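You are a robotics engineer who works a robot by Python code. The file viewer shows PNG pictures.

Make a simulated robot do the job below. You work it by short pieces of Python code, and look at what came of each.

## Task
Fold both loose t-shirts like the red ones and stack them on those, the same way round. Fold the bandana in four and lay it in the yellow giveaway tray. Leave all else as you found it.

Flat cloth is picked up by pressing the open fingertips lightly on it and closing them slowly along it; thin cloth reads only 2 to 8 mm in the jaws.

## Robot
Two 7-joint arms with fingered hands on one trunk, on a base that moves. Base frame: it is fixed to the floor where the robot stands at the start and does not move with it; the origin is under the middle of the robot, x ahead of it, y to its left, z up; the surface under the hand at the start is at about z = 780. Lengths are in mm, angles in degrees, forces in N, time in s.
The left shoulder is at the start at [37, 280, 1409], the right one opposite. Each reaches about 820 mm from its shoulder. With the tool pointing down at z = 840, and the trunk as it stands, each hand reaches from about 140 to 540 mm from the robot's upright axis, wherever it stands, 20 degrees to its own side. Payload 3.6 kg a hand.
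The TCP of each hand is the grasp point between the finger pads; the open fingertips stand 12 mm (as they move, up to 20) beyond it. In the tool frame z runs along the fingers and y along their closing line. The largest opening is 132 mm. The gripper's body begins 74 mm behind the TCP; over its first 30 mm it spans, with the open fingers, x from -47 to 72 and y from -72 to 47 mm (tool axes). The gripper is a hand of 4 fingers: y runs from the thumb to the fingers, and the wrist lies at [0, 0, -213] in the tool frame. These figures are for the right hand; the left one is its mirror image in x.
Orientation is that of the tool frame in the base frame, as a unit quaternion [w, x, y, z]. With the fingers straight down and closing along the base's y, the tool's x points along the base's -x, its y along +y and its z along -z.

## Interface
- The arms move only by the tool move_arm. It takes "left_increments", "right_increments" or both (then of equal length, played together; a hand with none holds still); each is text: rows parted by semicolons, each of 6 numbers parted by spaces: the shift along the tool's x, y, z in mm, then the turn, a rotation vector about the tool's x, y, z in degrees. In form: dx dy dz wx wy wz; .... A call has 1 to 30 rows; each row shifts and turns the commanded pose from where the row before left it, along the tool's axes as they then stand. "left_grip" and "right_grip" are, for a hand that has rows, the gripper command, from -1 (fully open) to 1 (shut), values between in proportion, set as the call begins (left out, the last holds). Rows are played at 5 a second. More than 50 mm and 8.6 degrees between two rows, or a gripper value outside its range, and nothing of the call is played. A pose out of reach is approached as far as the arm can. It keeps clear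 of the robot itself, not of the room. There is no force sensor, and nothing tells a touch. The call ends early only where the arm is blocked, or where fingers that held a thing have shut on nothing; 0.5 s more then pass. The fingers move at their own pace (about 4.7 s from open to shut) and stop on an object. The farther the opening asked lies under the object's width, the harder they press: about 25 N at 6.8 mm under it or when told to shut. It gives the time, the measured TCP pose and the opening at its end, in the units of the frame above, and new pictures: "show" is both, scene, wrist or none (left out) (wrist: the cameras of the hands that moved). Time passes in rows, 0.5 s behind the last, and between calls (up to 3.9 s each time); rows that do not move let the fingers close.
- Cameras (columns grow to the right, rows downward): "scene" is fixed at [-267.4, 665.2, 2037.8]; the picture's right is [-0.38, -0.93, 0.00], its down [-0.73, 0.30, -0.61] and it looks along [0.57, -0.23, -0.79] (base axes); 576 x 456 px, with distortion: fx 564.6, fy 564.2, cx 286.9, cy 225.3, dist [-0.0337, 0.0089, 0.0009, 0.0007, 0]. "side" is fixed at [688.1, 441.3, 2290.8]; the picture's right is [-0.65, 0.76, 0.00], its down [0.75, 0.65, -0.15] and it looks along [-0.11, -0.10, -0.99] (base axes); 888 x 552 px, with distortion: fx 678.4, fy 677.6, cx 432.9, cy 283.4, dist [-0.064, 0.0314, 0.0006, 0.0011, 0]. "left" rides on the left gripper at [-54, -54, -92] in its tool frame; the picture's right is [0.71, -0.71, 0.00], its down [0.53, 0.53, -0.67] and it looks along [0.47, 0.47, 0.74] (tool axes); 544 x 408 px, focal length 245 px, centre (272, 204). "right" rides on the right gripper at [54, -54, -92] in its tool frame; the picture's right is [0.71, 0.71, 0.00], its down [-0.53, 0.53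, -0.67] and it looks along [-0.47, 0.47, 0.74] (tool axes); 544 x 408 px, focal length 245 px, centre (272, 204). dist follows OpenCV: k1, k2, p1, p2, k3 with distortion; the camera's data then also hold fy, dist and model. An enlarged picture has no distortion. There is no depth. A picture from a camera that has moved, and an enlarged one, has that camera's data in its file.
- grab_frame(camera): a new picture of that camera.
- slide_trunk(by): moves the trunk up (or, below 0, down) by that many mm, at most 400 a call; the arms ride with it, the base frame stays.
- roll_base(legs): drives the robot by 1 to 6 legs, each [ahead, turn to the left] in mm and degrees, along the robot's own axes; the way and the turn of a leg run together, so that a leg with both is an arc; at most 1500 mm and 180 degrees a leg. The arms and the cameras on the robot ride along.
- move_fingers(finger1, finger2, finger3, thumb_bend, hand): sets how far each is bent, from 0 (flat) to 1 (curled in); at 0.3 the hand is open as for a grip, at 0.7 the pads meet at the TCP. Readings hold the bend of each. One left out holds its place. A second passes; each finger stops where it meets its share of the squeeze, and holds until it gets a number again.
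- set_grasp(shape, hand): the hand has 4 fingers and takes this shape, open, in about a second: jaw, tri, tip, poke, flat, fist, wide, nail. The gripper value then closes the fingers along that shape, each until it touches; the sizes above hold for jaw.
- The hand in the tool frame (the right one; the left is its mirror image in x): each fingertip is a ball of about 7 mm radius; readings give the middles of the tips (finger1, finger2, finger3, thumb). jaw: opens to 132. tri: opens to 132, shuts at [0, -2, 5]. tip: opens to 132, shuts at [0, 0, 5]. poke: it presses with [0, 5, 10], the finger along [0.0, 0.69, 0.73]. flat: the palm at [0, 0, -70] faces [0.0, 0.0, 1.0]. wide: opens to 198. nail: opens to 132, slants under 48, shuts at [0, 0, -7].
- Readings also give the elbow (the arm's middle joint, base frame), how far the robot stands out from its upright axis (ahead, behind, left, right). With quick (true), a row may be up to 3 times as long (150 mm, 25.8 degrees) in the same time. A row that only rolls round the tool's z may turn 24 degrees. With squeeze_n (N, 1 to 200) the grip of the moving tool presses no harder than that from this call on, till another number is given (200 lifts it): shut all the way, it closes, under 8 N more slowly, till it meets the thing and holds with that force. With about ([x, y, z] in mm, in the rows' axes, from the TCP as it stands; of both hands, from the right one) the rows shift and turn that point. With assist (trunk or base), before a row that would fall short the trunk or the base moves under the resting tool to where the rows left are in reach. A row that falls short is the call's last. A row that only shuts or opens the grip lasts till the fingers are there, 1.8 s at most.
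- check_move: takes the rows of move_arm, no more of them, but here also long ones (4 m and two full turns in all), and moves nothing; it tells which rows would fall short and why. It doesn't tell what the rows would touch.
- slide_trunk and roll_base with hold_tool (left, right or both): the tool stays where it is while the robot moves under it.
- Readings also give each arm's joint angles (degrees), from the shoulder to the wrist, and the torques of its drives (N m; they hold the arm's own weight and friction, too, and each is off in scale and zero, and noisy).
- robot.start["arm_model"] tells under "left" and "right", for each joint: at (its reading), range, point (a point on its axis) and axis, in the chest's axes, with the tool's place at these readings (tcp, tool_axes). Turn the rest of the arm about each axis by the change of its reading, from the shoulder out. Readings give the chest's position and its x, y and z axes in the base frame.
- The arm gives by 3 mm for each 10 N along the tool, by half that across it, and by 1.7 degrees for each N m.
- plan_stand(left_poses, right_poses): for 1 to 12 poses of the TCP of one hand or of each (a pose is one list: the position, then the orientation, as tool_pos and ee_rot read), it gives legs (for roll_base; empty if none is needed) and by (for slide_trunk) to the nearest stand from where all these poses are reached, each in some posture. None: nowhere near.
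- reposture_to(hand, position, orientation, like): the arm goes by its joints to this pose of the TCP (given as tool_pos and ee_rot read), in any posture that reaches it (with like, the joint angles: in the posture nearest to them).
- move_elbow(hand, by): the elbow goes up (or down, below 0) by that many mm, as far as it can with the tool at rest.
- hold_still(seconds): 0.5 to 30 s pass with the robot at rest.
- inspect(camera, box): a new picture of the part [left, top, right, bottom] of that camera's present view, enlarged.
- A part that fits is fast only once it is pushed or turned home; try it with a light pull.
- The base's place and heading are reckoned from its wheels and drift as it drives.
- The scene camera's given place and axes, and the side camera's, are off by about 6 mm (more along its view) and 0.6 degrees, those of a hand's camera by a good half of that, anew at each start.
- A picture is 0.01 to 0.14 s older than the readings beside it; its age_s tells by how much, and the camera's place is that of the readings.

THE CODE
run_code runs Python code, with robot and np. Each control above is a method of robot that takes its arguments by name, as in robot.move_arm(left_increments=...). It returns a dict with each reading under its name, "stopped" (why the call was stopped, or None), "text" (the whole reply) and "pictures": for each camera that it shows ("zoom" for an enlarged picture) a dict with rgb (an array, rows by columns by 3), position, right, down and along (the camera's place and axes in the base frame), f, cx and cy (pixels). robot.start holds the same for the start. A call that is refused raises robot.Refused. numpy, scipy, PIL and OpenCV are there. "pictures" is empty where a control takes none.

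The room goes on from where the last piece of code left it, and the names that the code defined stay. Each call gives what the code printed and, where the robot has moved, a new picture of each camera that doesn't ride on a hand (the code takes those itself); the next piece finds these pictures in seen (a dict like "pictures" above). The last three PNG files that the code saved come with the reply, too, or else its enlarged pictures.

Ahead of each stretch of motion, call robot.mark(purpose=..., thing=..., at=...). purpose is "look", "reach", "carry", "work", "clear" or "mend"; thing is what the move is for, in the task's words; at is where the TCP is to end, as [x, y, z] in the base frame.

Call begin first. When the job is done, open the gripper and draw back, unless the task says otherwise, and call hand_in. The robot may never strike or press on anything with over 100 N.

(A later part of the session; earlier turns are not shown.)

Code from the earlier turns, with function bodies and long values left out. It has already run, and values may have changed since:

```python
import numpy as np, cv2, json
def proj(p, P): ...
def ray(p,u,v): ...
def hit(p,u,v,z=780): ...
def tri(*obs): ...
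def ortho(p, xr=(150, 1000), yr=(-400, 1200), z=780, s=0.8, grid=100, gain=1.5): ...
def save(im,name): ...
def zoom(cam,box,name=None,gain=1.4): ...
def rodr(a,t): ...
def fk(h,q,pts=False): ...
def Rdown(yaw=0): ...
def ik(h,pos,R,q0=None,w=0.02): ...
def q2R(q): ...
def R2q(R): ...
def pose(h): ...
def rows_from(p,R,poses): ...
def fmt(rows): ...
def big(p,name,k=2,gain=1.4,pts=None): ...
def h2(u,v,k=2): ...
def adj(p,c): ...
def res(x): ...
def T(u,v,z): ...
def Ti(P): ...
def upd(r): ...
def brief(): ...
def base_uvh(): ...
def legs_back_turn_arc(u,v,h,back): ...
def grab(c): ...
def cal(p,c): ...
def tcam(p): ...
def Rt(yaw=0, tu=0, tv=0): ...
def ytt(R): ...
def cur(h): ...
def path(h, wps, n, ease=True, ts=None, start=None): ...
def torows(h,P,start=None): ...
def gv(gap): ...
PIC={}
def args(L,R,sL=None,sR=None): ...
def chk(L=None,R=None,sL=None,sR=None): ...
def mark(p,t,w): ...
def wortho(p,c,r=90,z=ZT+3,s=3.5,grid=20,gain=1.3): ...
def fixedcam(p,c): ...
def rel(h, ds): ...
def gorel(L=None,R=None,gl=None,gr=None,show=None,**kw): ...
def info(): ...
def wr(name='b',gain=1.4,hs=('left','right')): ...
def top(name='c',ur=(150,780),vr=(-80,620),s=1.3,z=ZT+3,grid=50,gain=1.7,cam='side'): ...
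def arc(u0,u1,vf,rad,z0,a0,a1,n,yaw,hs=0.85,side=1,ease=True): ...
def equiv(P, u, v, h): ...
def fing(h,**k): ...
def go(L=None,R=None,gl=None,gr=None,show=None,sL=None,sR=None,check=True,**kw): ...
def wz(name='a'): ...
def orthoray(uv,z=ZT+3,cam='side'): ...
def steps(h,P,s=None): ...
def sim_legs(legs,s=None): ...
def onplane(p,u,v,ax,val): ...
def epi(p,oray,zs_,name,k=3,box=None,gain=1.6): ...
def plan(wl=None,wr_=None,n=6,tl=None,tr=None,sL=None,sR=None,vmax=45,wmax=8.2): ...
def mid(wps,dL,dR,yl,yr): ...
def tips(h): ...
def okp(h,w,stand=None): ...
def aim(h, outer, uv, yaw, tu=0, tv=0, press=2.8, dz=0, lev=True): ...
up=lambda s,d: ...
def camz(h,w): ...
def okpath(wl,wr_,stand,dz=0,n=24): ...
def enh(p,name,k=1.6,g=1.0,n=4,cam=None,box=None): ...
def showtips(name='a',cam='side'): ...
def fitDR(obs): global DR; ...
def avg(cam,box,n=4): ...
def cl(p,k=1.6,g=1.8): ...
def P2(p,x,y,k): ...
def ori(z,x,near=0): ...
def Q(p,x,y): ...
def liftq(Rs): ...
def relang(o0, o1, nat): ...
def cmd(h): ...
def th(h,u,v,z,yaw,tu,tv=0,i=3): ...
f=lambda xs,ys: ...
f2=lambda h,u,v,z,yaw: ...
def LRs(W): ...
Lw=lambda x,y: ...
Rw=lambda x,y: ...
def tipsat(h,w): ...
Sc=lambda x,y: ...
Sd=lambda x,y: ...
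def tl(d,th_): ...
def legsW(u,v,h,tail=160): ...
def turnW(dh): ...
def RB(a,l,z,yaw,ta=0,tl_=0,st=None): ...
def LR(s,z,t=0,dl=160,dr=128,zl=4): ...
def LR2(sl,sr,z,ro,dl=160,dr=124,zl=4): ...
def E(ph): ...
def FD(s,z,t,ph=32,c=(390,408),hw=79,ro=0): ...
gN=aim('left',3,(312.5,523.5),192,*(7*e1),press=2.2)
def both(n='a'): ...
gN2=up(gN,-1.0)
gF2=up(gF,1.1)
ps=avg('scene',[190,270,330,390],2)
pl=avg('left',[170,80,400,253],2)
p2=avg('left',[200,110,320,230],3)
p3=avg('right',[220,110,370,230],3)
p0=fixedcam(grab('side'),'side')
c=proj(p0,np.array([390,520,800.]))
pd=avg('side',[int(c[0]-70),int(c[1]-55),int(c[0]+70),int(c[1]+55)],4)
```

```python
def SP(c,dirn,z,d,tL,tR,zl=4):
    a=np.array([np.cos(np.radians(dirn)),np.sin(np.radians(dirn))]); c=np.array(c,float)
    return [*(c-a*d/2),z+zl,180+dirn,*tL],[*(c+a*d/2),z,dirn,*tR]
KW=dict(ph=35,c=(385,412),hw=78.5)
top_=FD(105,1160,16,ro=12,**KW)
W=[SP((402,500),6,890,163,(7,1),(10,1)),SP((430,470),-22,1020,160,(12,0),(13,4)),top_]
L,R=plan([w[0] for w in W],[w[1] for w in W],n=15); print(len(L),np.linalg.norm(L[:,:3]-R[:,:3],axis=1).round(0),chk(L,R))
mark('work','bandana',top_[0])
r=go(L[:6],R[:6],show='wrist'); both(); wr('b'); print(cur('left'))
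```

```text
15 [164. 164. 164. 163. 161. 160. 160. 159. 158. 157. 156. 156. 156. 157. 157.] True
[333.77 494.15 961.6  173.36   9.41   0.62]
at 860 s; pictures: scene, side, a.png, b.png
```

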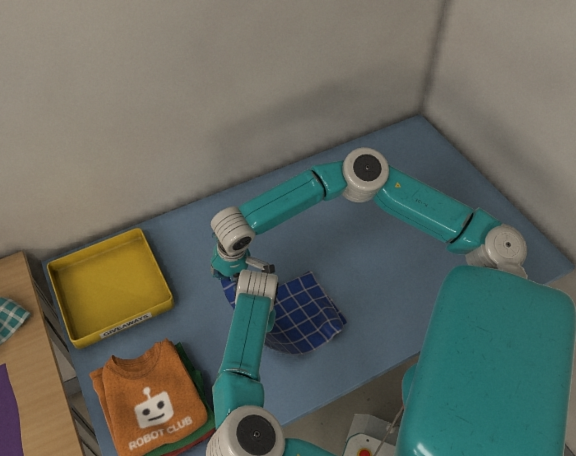

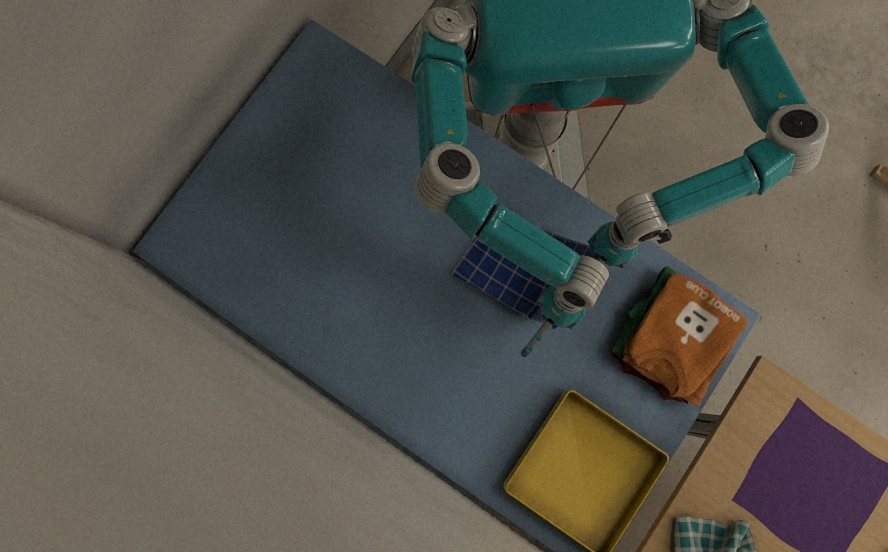

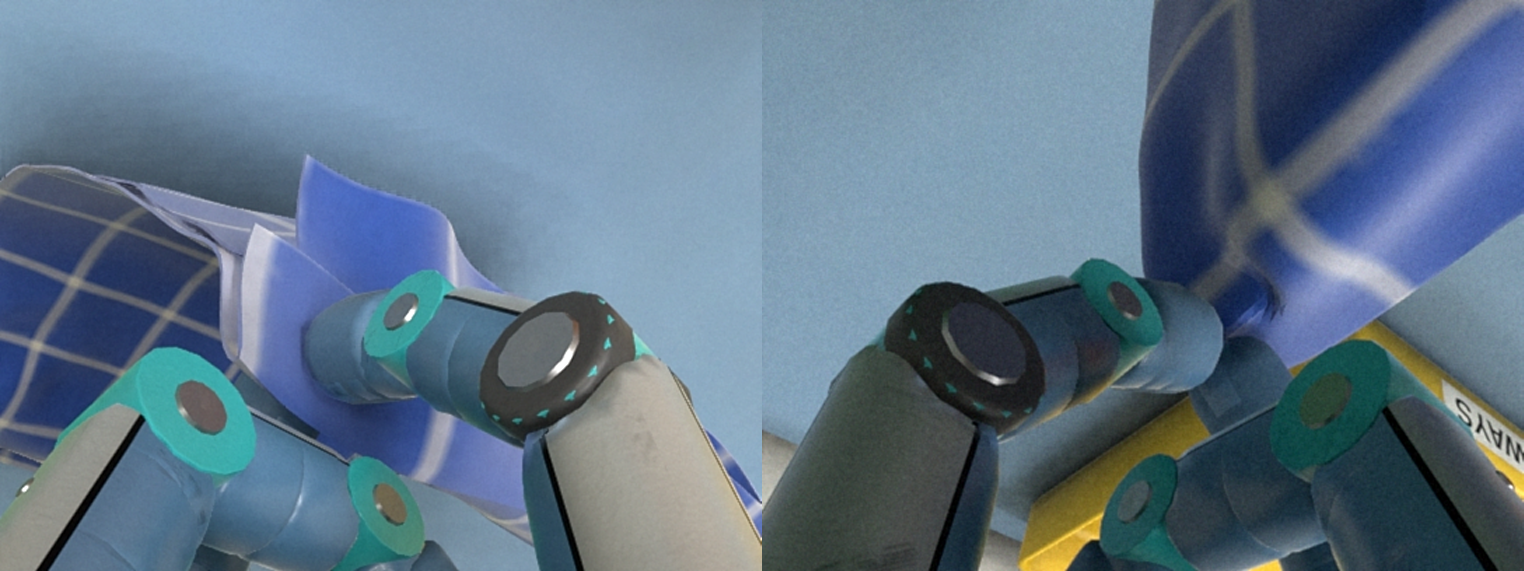

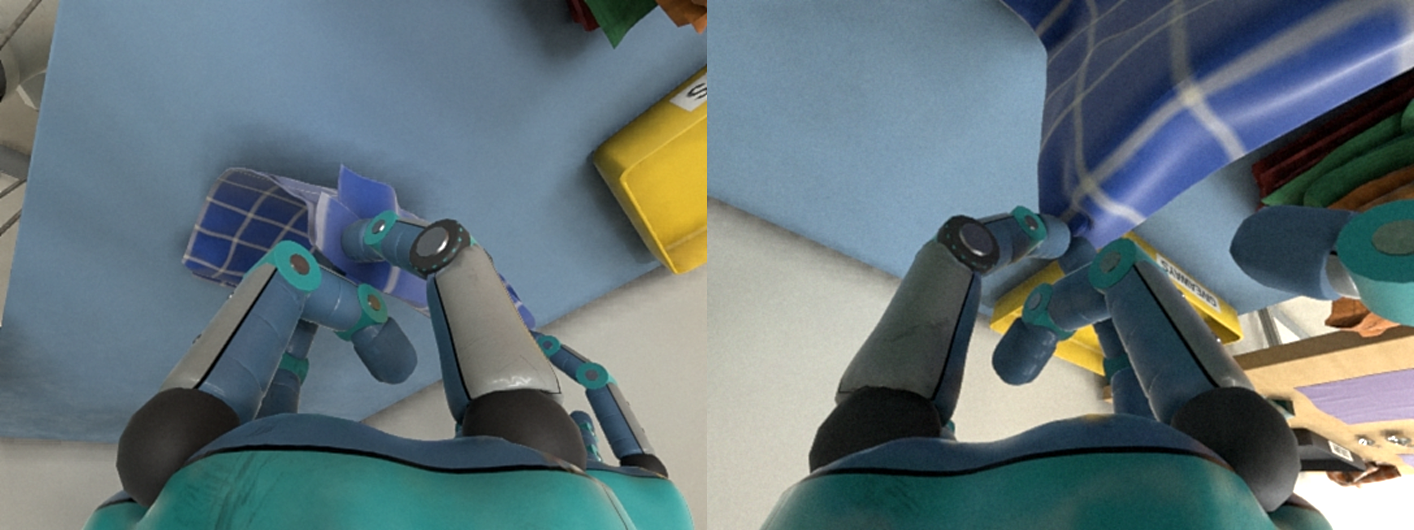

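```python
r=go(L[6:],R[6:]); upd(robot.hold_still(seconds=0.8))
PIC['left']=grab('left'); PIC['right']=grab('right'); wr('b'); print(cur('left'),cur('right'))
p0=fixedcam(grab('scene'),'scene'); c=proj(p0,np.array([470,470,980.]))
ps=avg('scene',[int(c[0]-80),int(c[1]-80),int(c[0]+100),int(c[1]+90)],1); big(ps,'a',1.7,1.7)
p0=fixedcam(grab('side'),'side'); c=proj(p0,np.array([470,470,950.]))
pd=avg('side',[int(c[0]-100),int(c[1]-70),int(c[0]+100),int(c[1]+70)],1); big(pd,'c',1.3,2.4)
```

```text
[ 426.67  536.77 1163.5   125.18   20.     -0.43] [ 516.01  408.44 1159.9   -54.68   13.39    9.12]
at 865 s; pictures: scene, side, b.png, a.png, c.png
```

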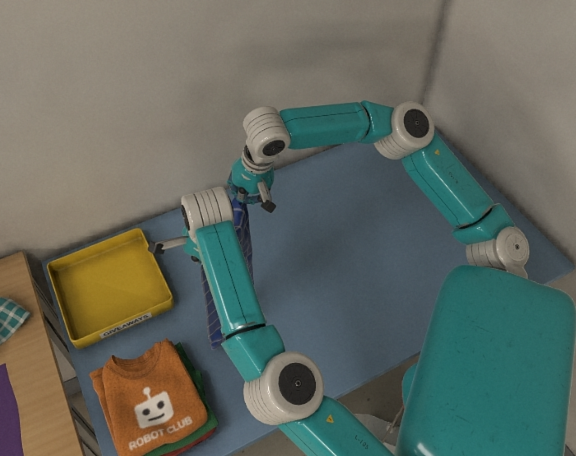

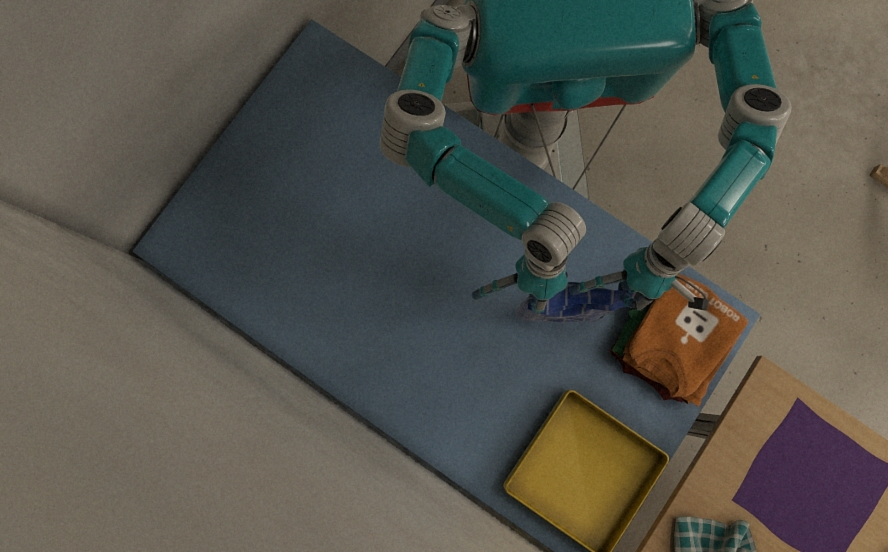

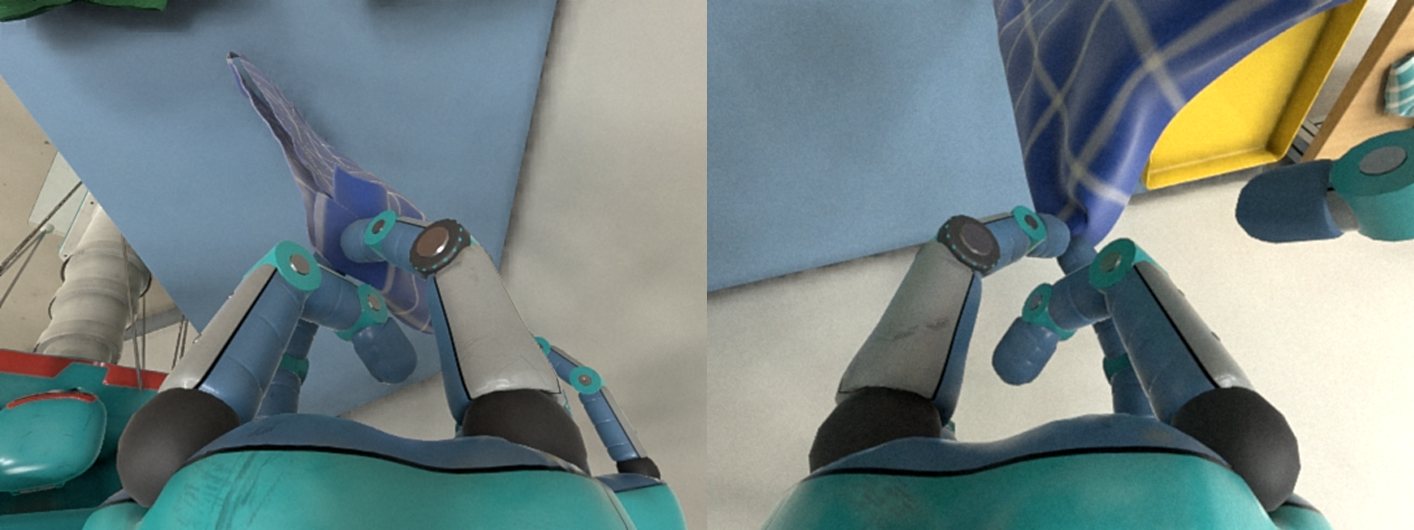

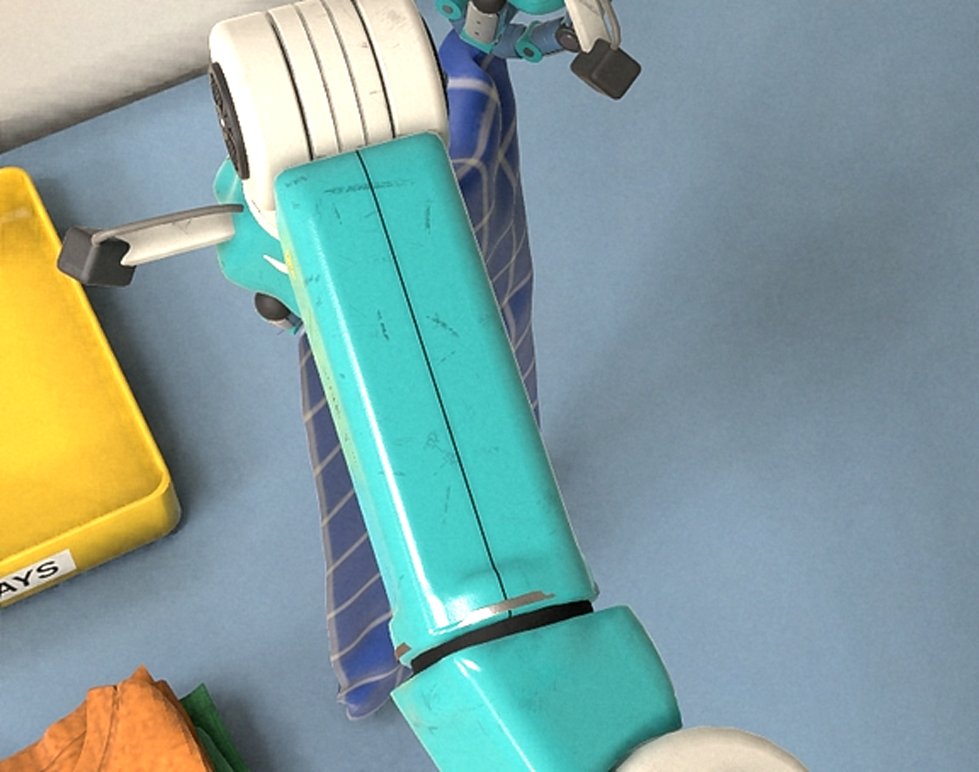

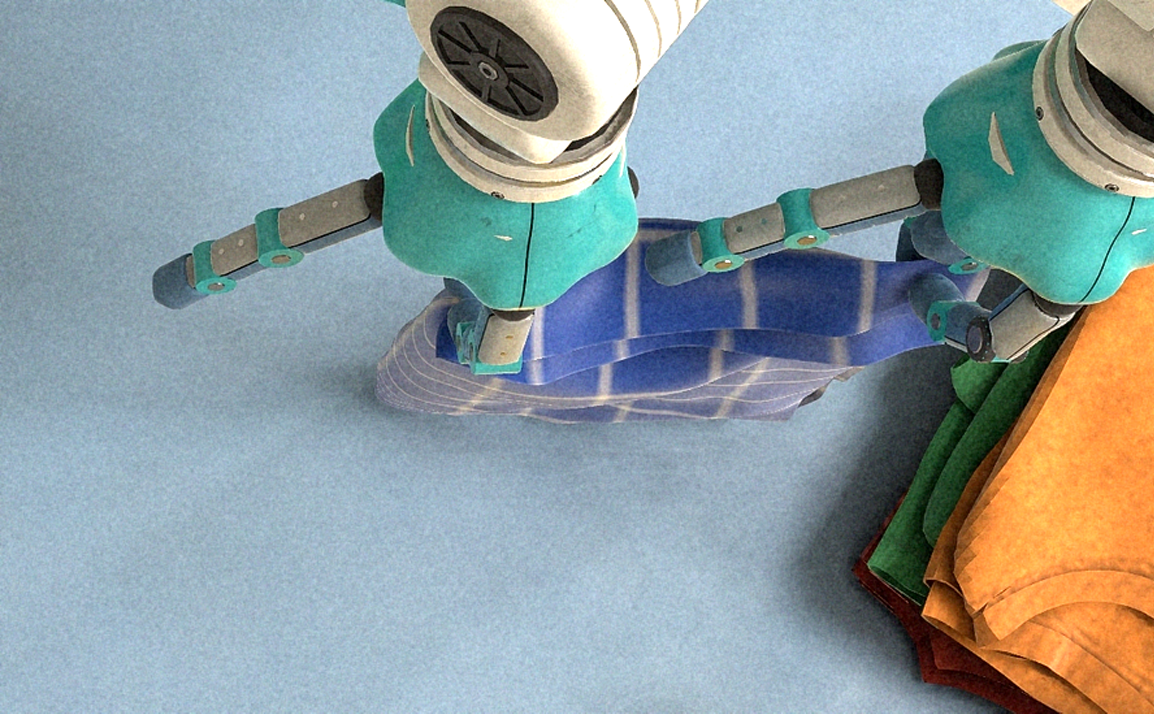

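```python
pl=avg('left',[150,20,270,130],2); big(pl,'a',1.5,1.7)
print(tri((ps,350/1.7,718/1.7),(tcam(PIC['left']),233/1.3,53/1.3)))
print(tri((ps,340/1.7,695/1.7),(tcam(PIC['left']),236/1.3,52/1.3)))
for z in(785,800): print(hit(pd,378/1.3,385/1.3,z),hit(pd,793/1.3,418/1.3,z),hit(pd,860/1.3,368/1.3,z))
```

```text
(array([417.48, 570.21, 780.68]), [0.7786908065684838, 0.7786908065686228])
(array([420.53, 572.1 , 804.  ]), [1.1811801957022046, 1.1811801957022598])
[495.78 418.35 785.  ] [405.83 576.94 785.  ] [370.62 589.59 785.  ]
[498.08 417.7  800.  ] [409.03 574.7  800.  ] [374.17 587.23 800.  ]
at 865 s; pictures: a.png
```

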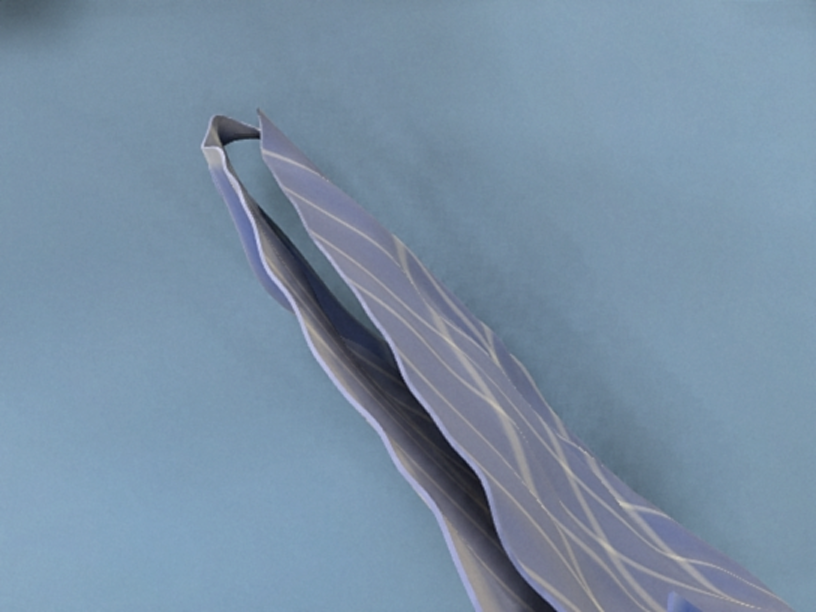

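```python
def FD(s,z,t,ph=35,c=(385,412),hw=78.5,ro=0,zl=4,ds=0):
    a,l=E(ph); p=np.array(c)+s*a
    return [*(p+hw*l+ds*a),z+zl,90+ph,*(t*a-ro*l)],[*(p-hw*l),z,ph-90,*(t*a+0*l)]
W=[FD(92,1143,15,ro=12,zl=-5),FD(50,1105,10,ro=12,zl=-5),FD(-35,1030,3,ro=8,zl=-5,ds=2),FD(-140,940,0,ro=4,zl=-4,ds=4)]
L,R=plan([w[0] for w in W],[w[1] for w in W],n=14); print(len(L),chk(L,R))
mark('work','bandana',W[-1][0])
r=go(L,R,show='wrist'); wr('a')
im=top('b',ur=(170,650),vr=(200,650),s=1.8,grid=50)
ps=avg('scene',[180,230,380,420],2); big(ps,'c',1.7,1.7)
```

```text
14 True
at 869 s; pictures: scene, side, a.png, b.png, c.png
```

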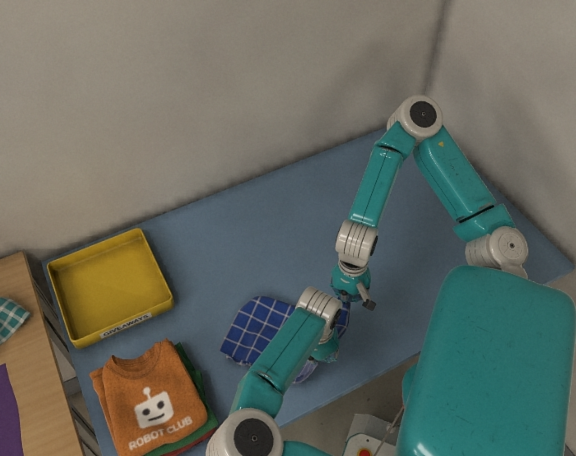

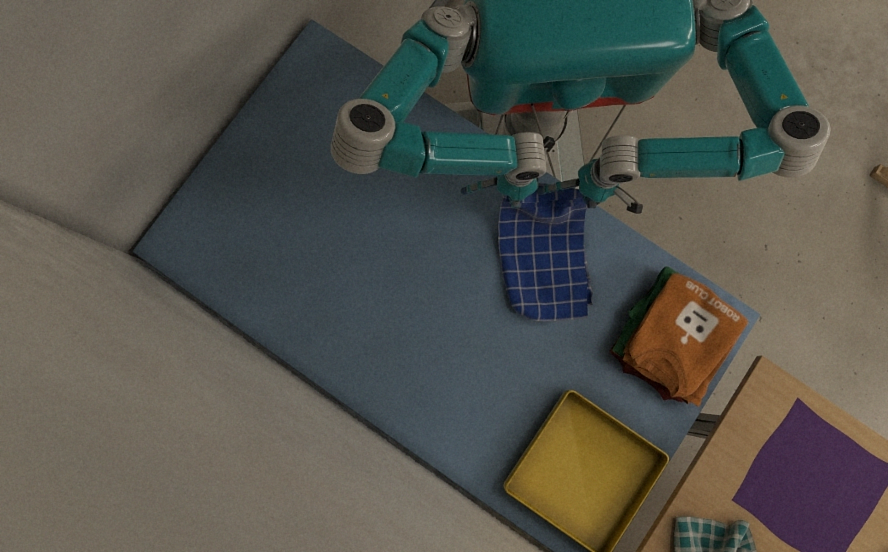

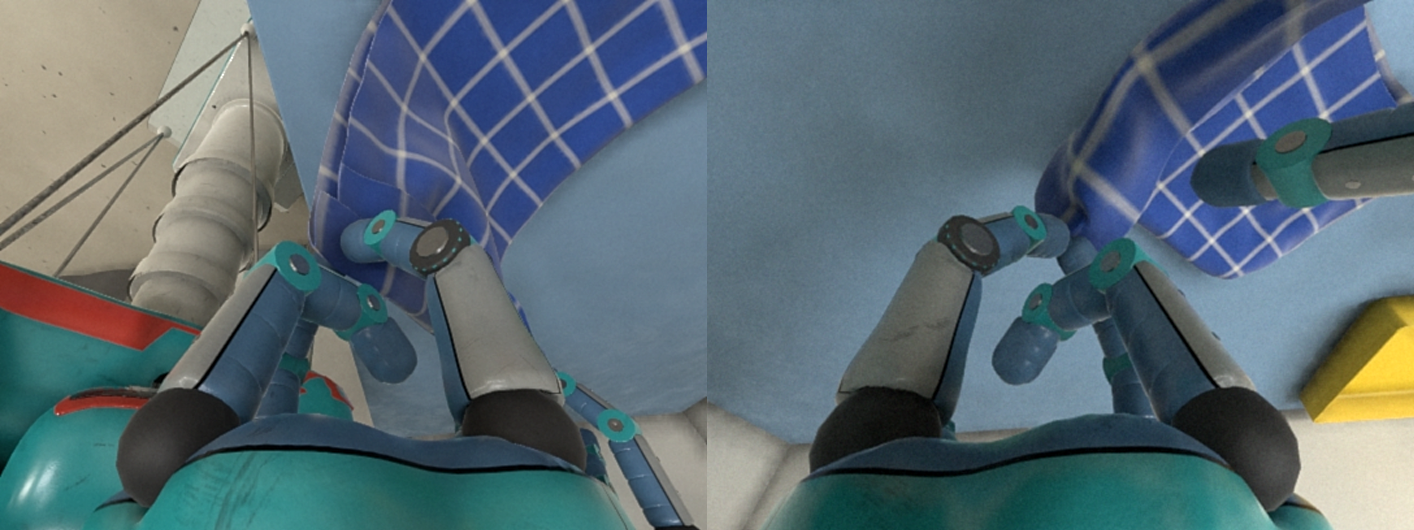

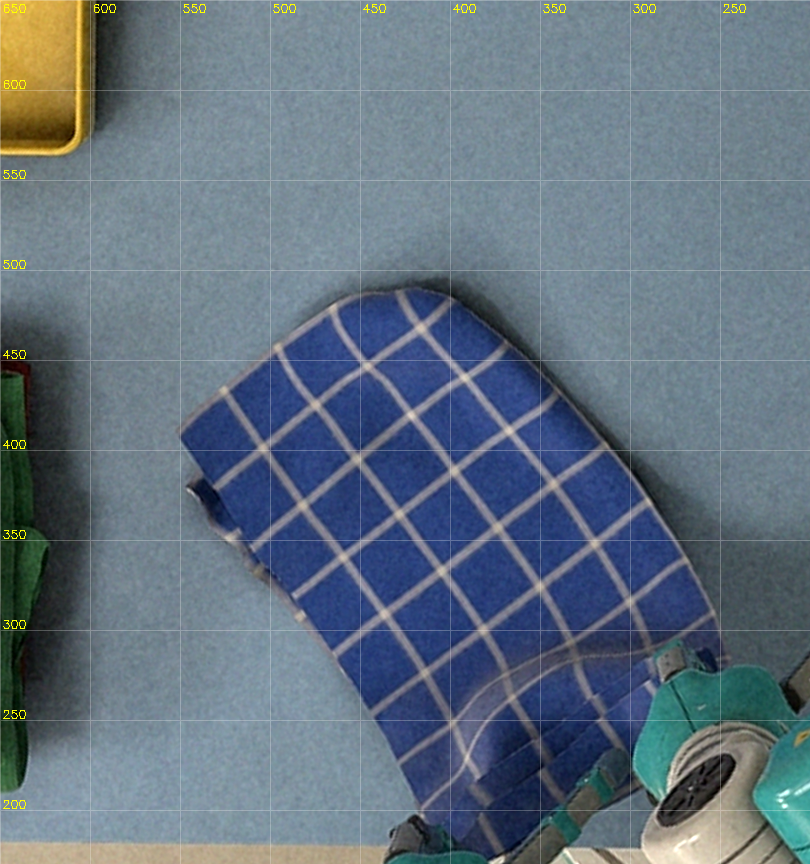

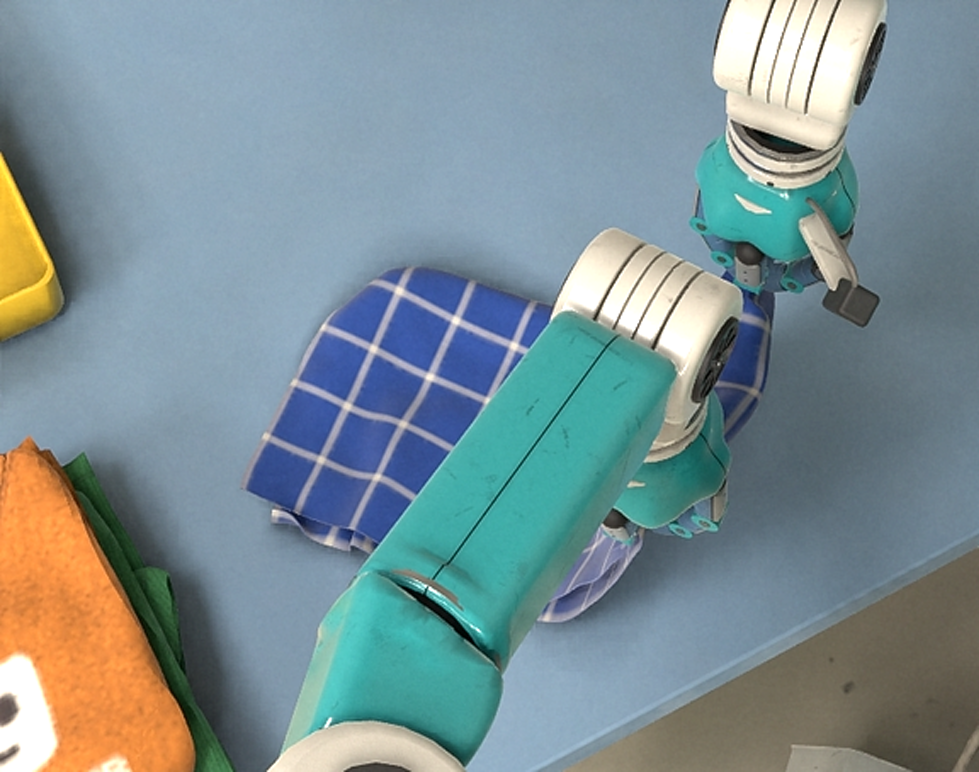

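```python
p0=fixedcam(grab('side'),'side'); c=proj(p0,np.array([430,460,785.]))
pd=avg('side',[int(c[0]-65),int(c[1]-42),int(c[0]+65),int(c[1]+42)],5); big(pd,'a',1.3,2.4)
p0=fixedcam(grab('scene'),'scene'); c=proj(p0,np.array([430,480,785.]))
ps=avg('scene',[int(c[0]-45),int(c[1]-42),int(c[0]+45),int(c[1]+42)],5); big(ps,'b',1.5,1.9)
pr=avg('right',[340,0,544,230],3); big(pr,'c',1.7,1.7)
```

```text
at 869 s; pictures: a.png, b.png, c.png
```

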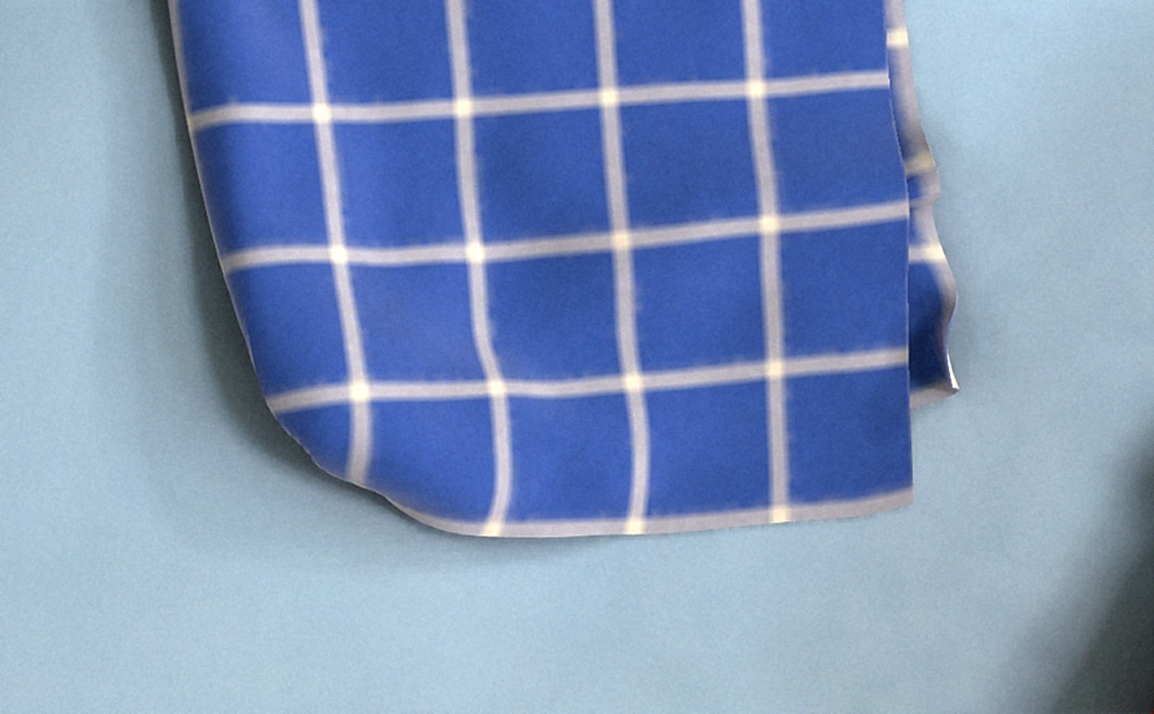

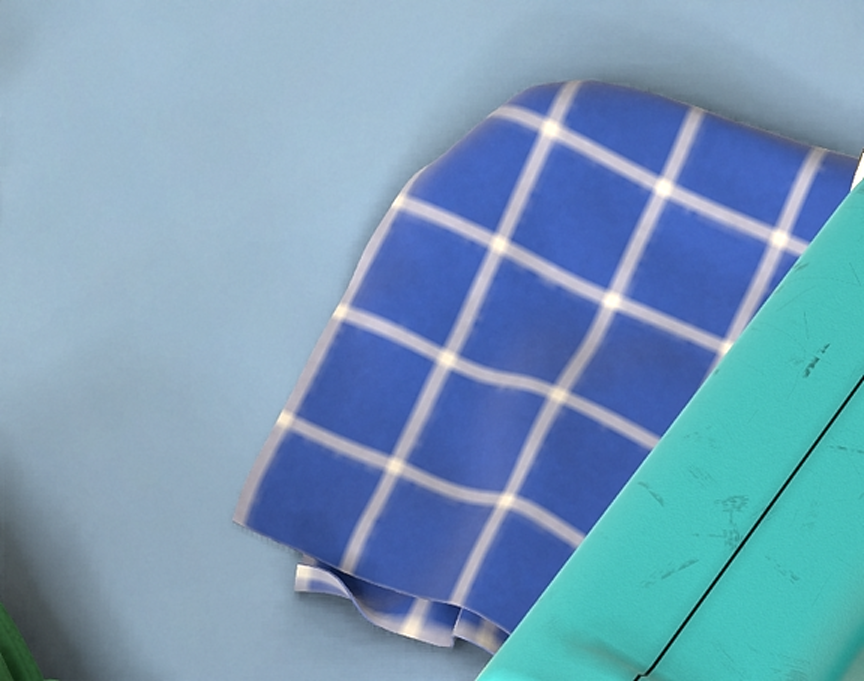

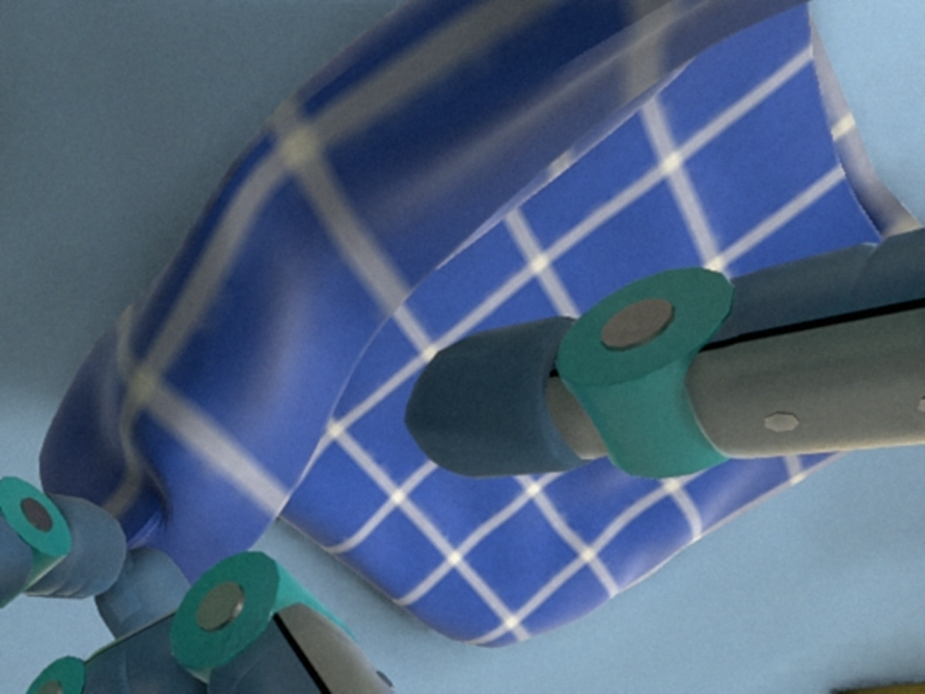

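```python
def cup(w,d): w[0][3]-=d; w[1][3]+=d; return w
W=[FD(-20,1050,4,ro=8,zl=-5,ds=2),cup(FD(85,1150,12,ro=12,zl=-5,hw=78),6),cup(FD(140,1165,20,ro=13,zl=-5,hw=77.5),10)]
L,R=plan([w[0] for w in W],[w[1] for w in W],n=11); print(len(L),chk(L,R))
mark('mend','bandana',W[-1][0])
r=go(L,R); upd(robot.hold_still(seconds=1.0))
PIC['left']=grab('left'); PIC['right']=grab('right')
pl=avg('left',[140,10,300,170],1); big(pl,'a',1.7,1.7)
p0=fixedcam(grab('scene'),'scene'); c=proj(p0,np.array([490,500,900.]))
ps=avg('scene',[int(c[0]-60),int(c[1]-60),int(c[0]+70),int(c[1]+60)],1); big(ps,'b',1.5,1.7)
p0=fixedcam(grab('side'),'side'); c=proj(p0,np.array([495,495,900.]))
pd=avg('side',[int(c[0]-80),int(c[1]-50),int(c[0]+80),int(c[1]+50)],1); big(pd,'c',1.3,2.4)
```

```text
11 True
at 875 s; pictures: scene, side, a.png, b.png, c.png
```

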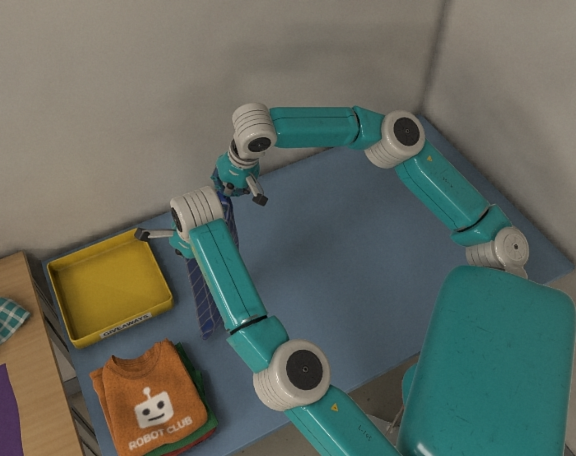

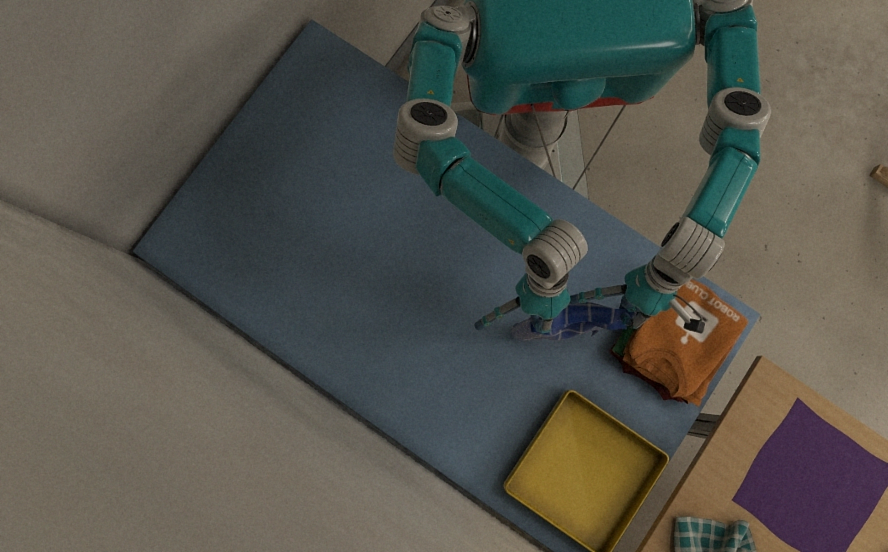

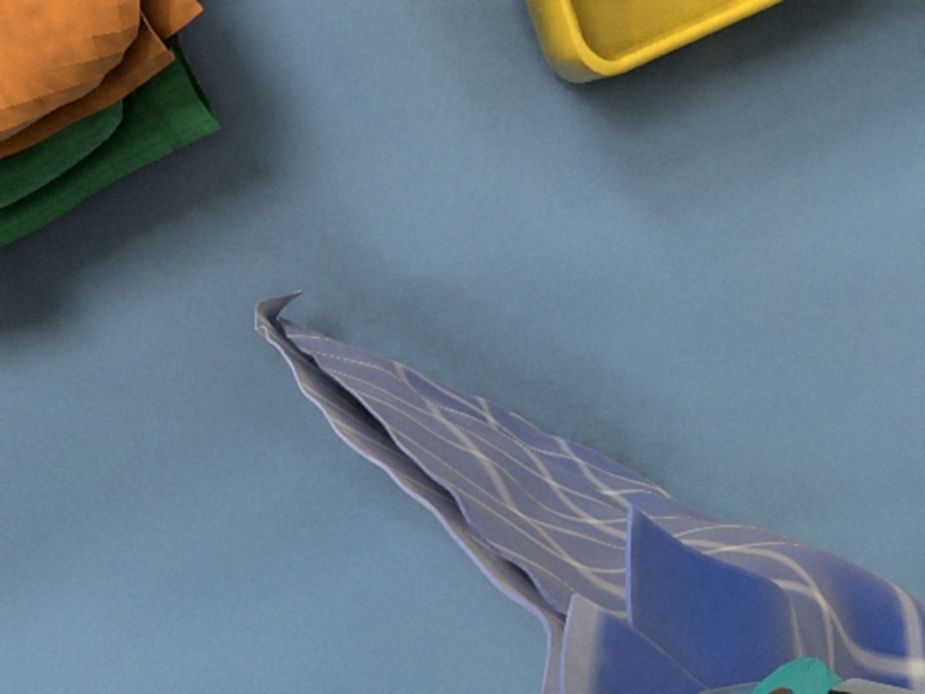

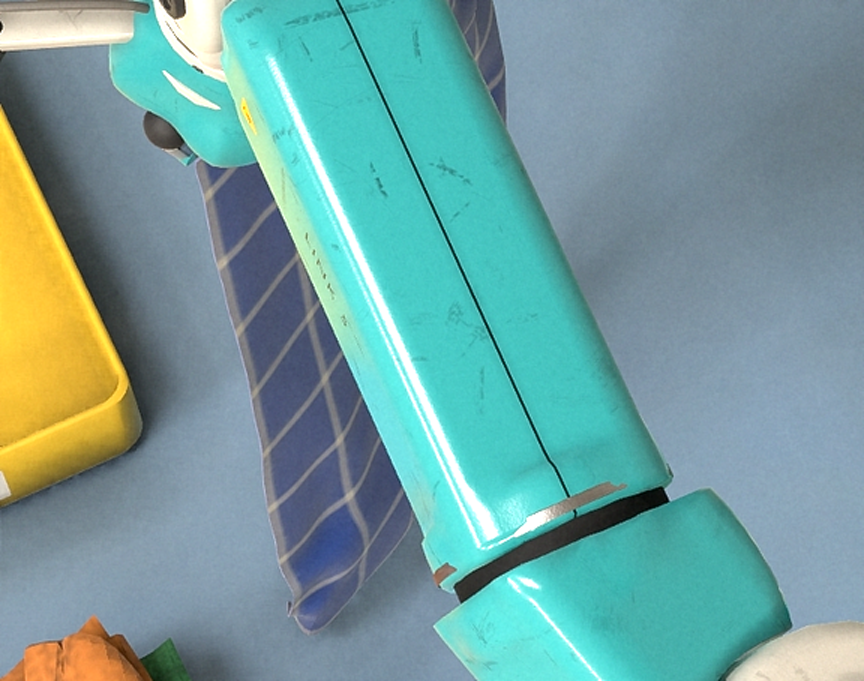

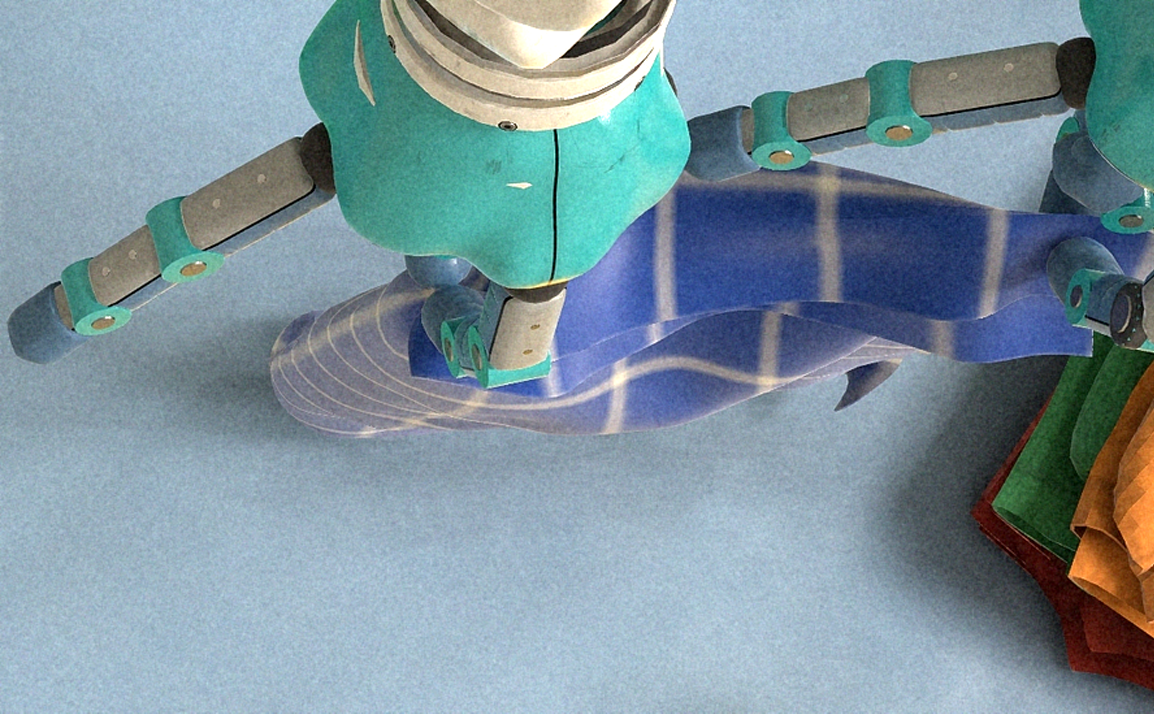

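```python
def chain(rows,L0=.36,drag=1.0,mu=.3,lb=.027,tilt0=0,Tend=None,N=24):
    # rows: (s,z) in mm per 0.2 s, first = start; table at z=780; returns lean of the lowest part at touch-down, and last shape
    rows=np.array(rows,float)/1000; ts=np.arange(len(rows))*.2; dt=2e-4; h=L0/N; g=9.81; B=g*lb**3
    X=np.c_[np.full(N+1,rows[0,0]),rows[0,1]-h*np.arange(N+1)]; V=X*0; P=rows[0].copy(); P2=P.copy(); k=1500.; out=[]; t0=None
    for i in range(int((Tend or ts[-1]+.6)/dt)):
        t=i*dt; aim_=np.array([np.interp(t,ts,rows[:,0]),np.interp(t,ts,rows[:,1])]); P+=(aim_-P)*dt/.06; P2+=(P-P2)*dt/.06
        d=np.diff(X,axis=0); l=np.linalg.norm(d,axis=1,keepdims=True); e=d/l
        f=(k*(l-h)+.05*((np.diff(V,axis=0)*e).sum(1,keepdims=True)))*e/h; F=np.zeros_like(X); F[:-1]+=f*h*30; F[1:]-=f*h*30
        c=X[:-2]-2*X[1:-1]+X[2:]; fb=B*c/h**3; F[:-2]-=fb; F[1:-1]+=2*fb; F[2:]-=fb
        A=F/h; A[:,1]-=g; A[:,0]-=drag*V[:,0]+3*abs(V[:,0])*V[:,0]*drag; A[:,1]-=.5*V[:,1]
        V+=A*dt; Xn=X+V*dt; m=Xn[:,1]<.78
        if m.any():
            dn=-V[m,1]; V[m,1]=0; V[m,0]-=np.sign(V[m,0])*np.minimum(abs(V[m,0]),mu*np.maximum(dn,0))
            if t0 is None: t0=t; out=[round(t,2),round(np.degrees(np.arctan2(X[-1,0]-X[-4,0],X[-4,1]-X[-1,1])))]
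        X=X+V*dt; X[0]=P2; V[0]=0
    return out,(X[-1]*1000).round(0)
cands={'A':[(140,1165),(85,1158),(20,1122),(-40,1068),(-85,1015),(-118,972),(-138,948),(-143,941)],
'B':[(140,1165),(95,1162),(30,1140),(-35,1085),(-85,1022),(-118,975),(-138,948),(-143,941)],
'C':[(140,1165),(70,1160),(-10,1115),(-75,1040),(-120,975),(-143,941)],
'D':[(140,1165),(105,1163),(45,1150),(-30,1090),(-90,1015),(-128,963),(-143,941)]}
for k_,rw in cands.items():
    print(k_,[chain(rw,L0=L0,drag=dr) for L0,dr in((.365,.7),(.35,.7),(.365,2))])
```

```text
A [([0.43, 22], array([ 62., 780.])), ([0.5, 12], array([ 40., 780.])), ([0.43, 19], array([ 88., 780.]))]
B [([0.49, 12], array([ 52., 780.])), ([0.56, 14], array([ 31., 780.])), ([0.5, 11], array([ 79., 780.]))]
C [([0.44, 29], array([ 47., 780.])), ([0.49, 18], array([ 27., 780.])), ([0.45, 24], array([ 79., 780.]))]
D [([0.53, 8], array([ 57., 780.])), ([0.59, 10], array([ 38., 780.])), ([0.54, 10], array([ 85., 780.]))]
at 875 s; pictures: none, as the robot has not moved
```

```python
rw=[(78,1158,14,12,10),(5,1117,8,11,9),(-58,1052,3,8,6),(-103,993,1,6,3),(-128,957,0,5,1),(-135,945,0,4,0)]
W=[cup(FD(s,z,t,ro=ro,zl=-5,ds=3,hw=78),c) for s,z,t,ro,c in rw]
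L=np.array([w[0] for w in W]); R=np.array([w[1] for w in W]); print(steps('left',L),steps('right',R))
mark('work','bandana',W[-1][0])
r=go(L,R,show='wrist',quick=True); wr('a')
im=top('b',ur=(170,650),vr=(200,650),s=1.8,grid=50)
p0=fixedcam(grab('scene'),'scene'); c=proj(p0,np.array([420,450,785.]))
ps=avg('scene',[int(c[0]-60),int(c[1]-55),int(c[0]+60),int(c[1]+55)],3); big(ps,'c',1.5,1.9)
```

```text
(np.float64(90.5), np.float64(6.7)) (np.float64(90.5), np.float64(6.1))
at 877 s; pictures: scene, side, a.png, b.png, c.png
```

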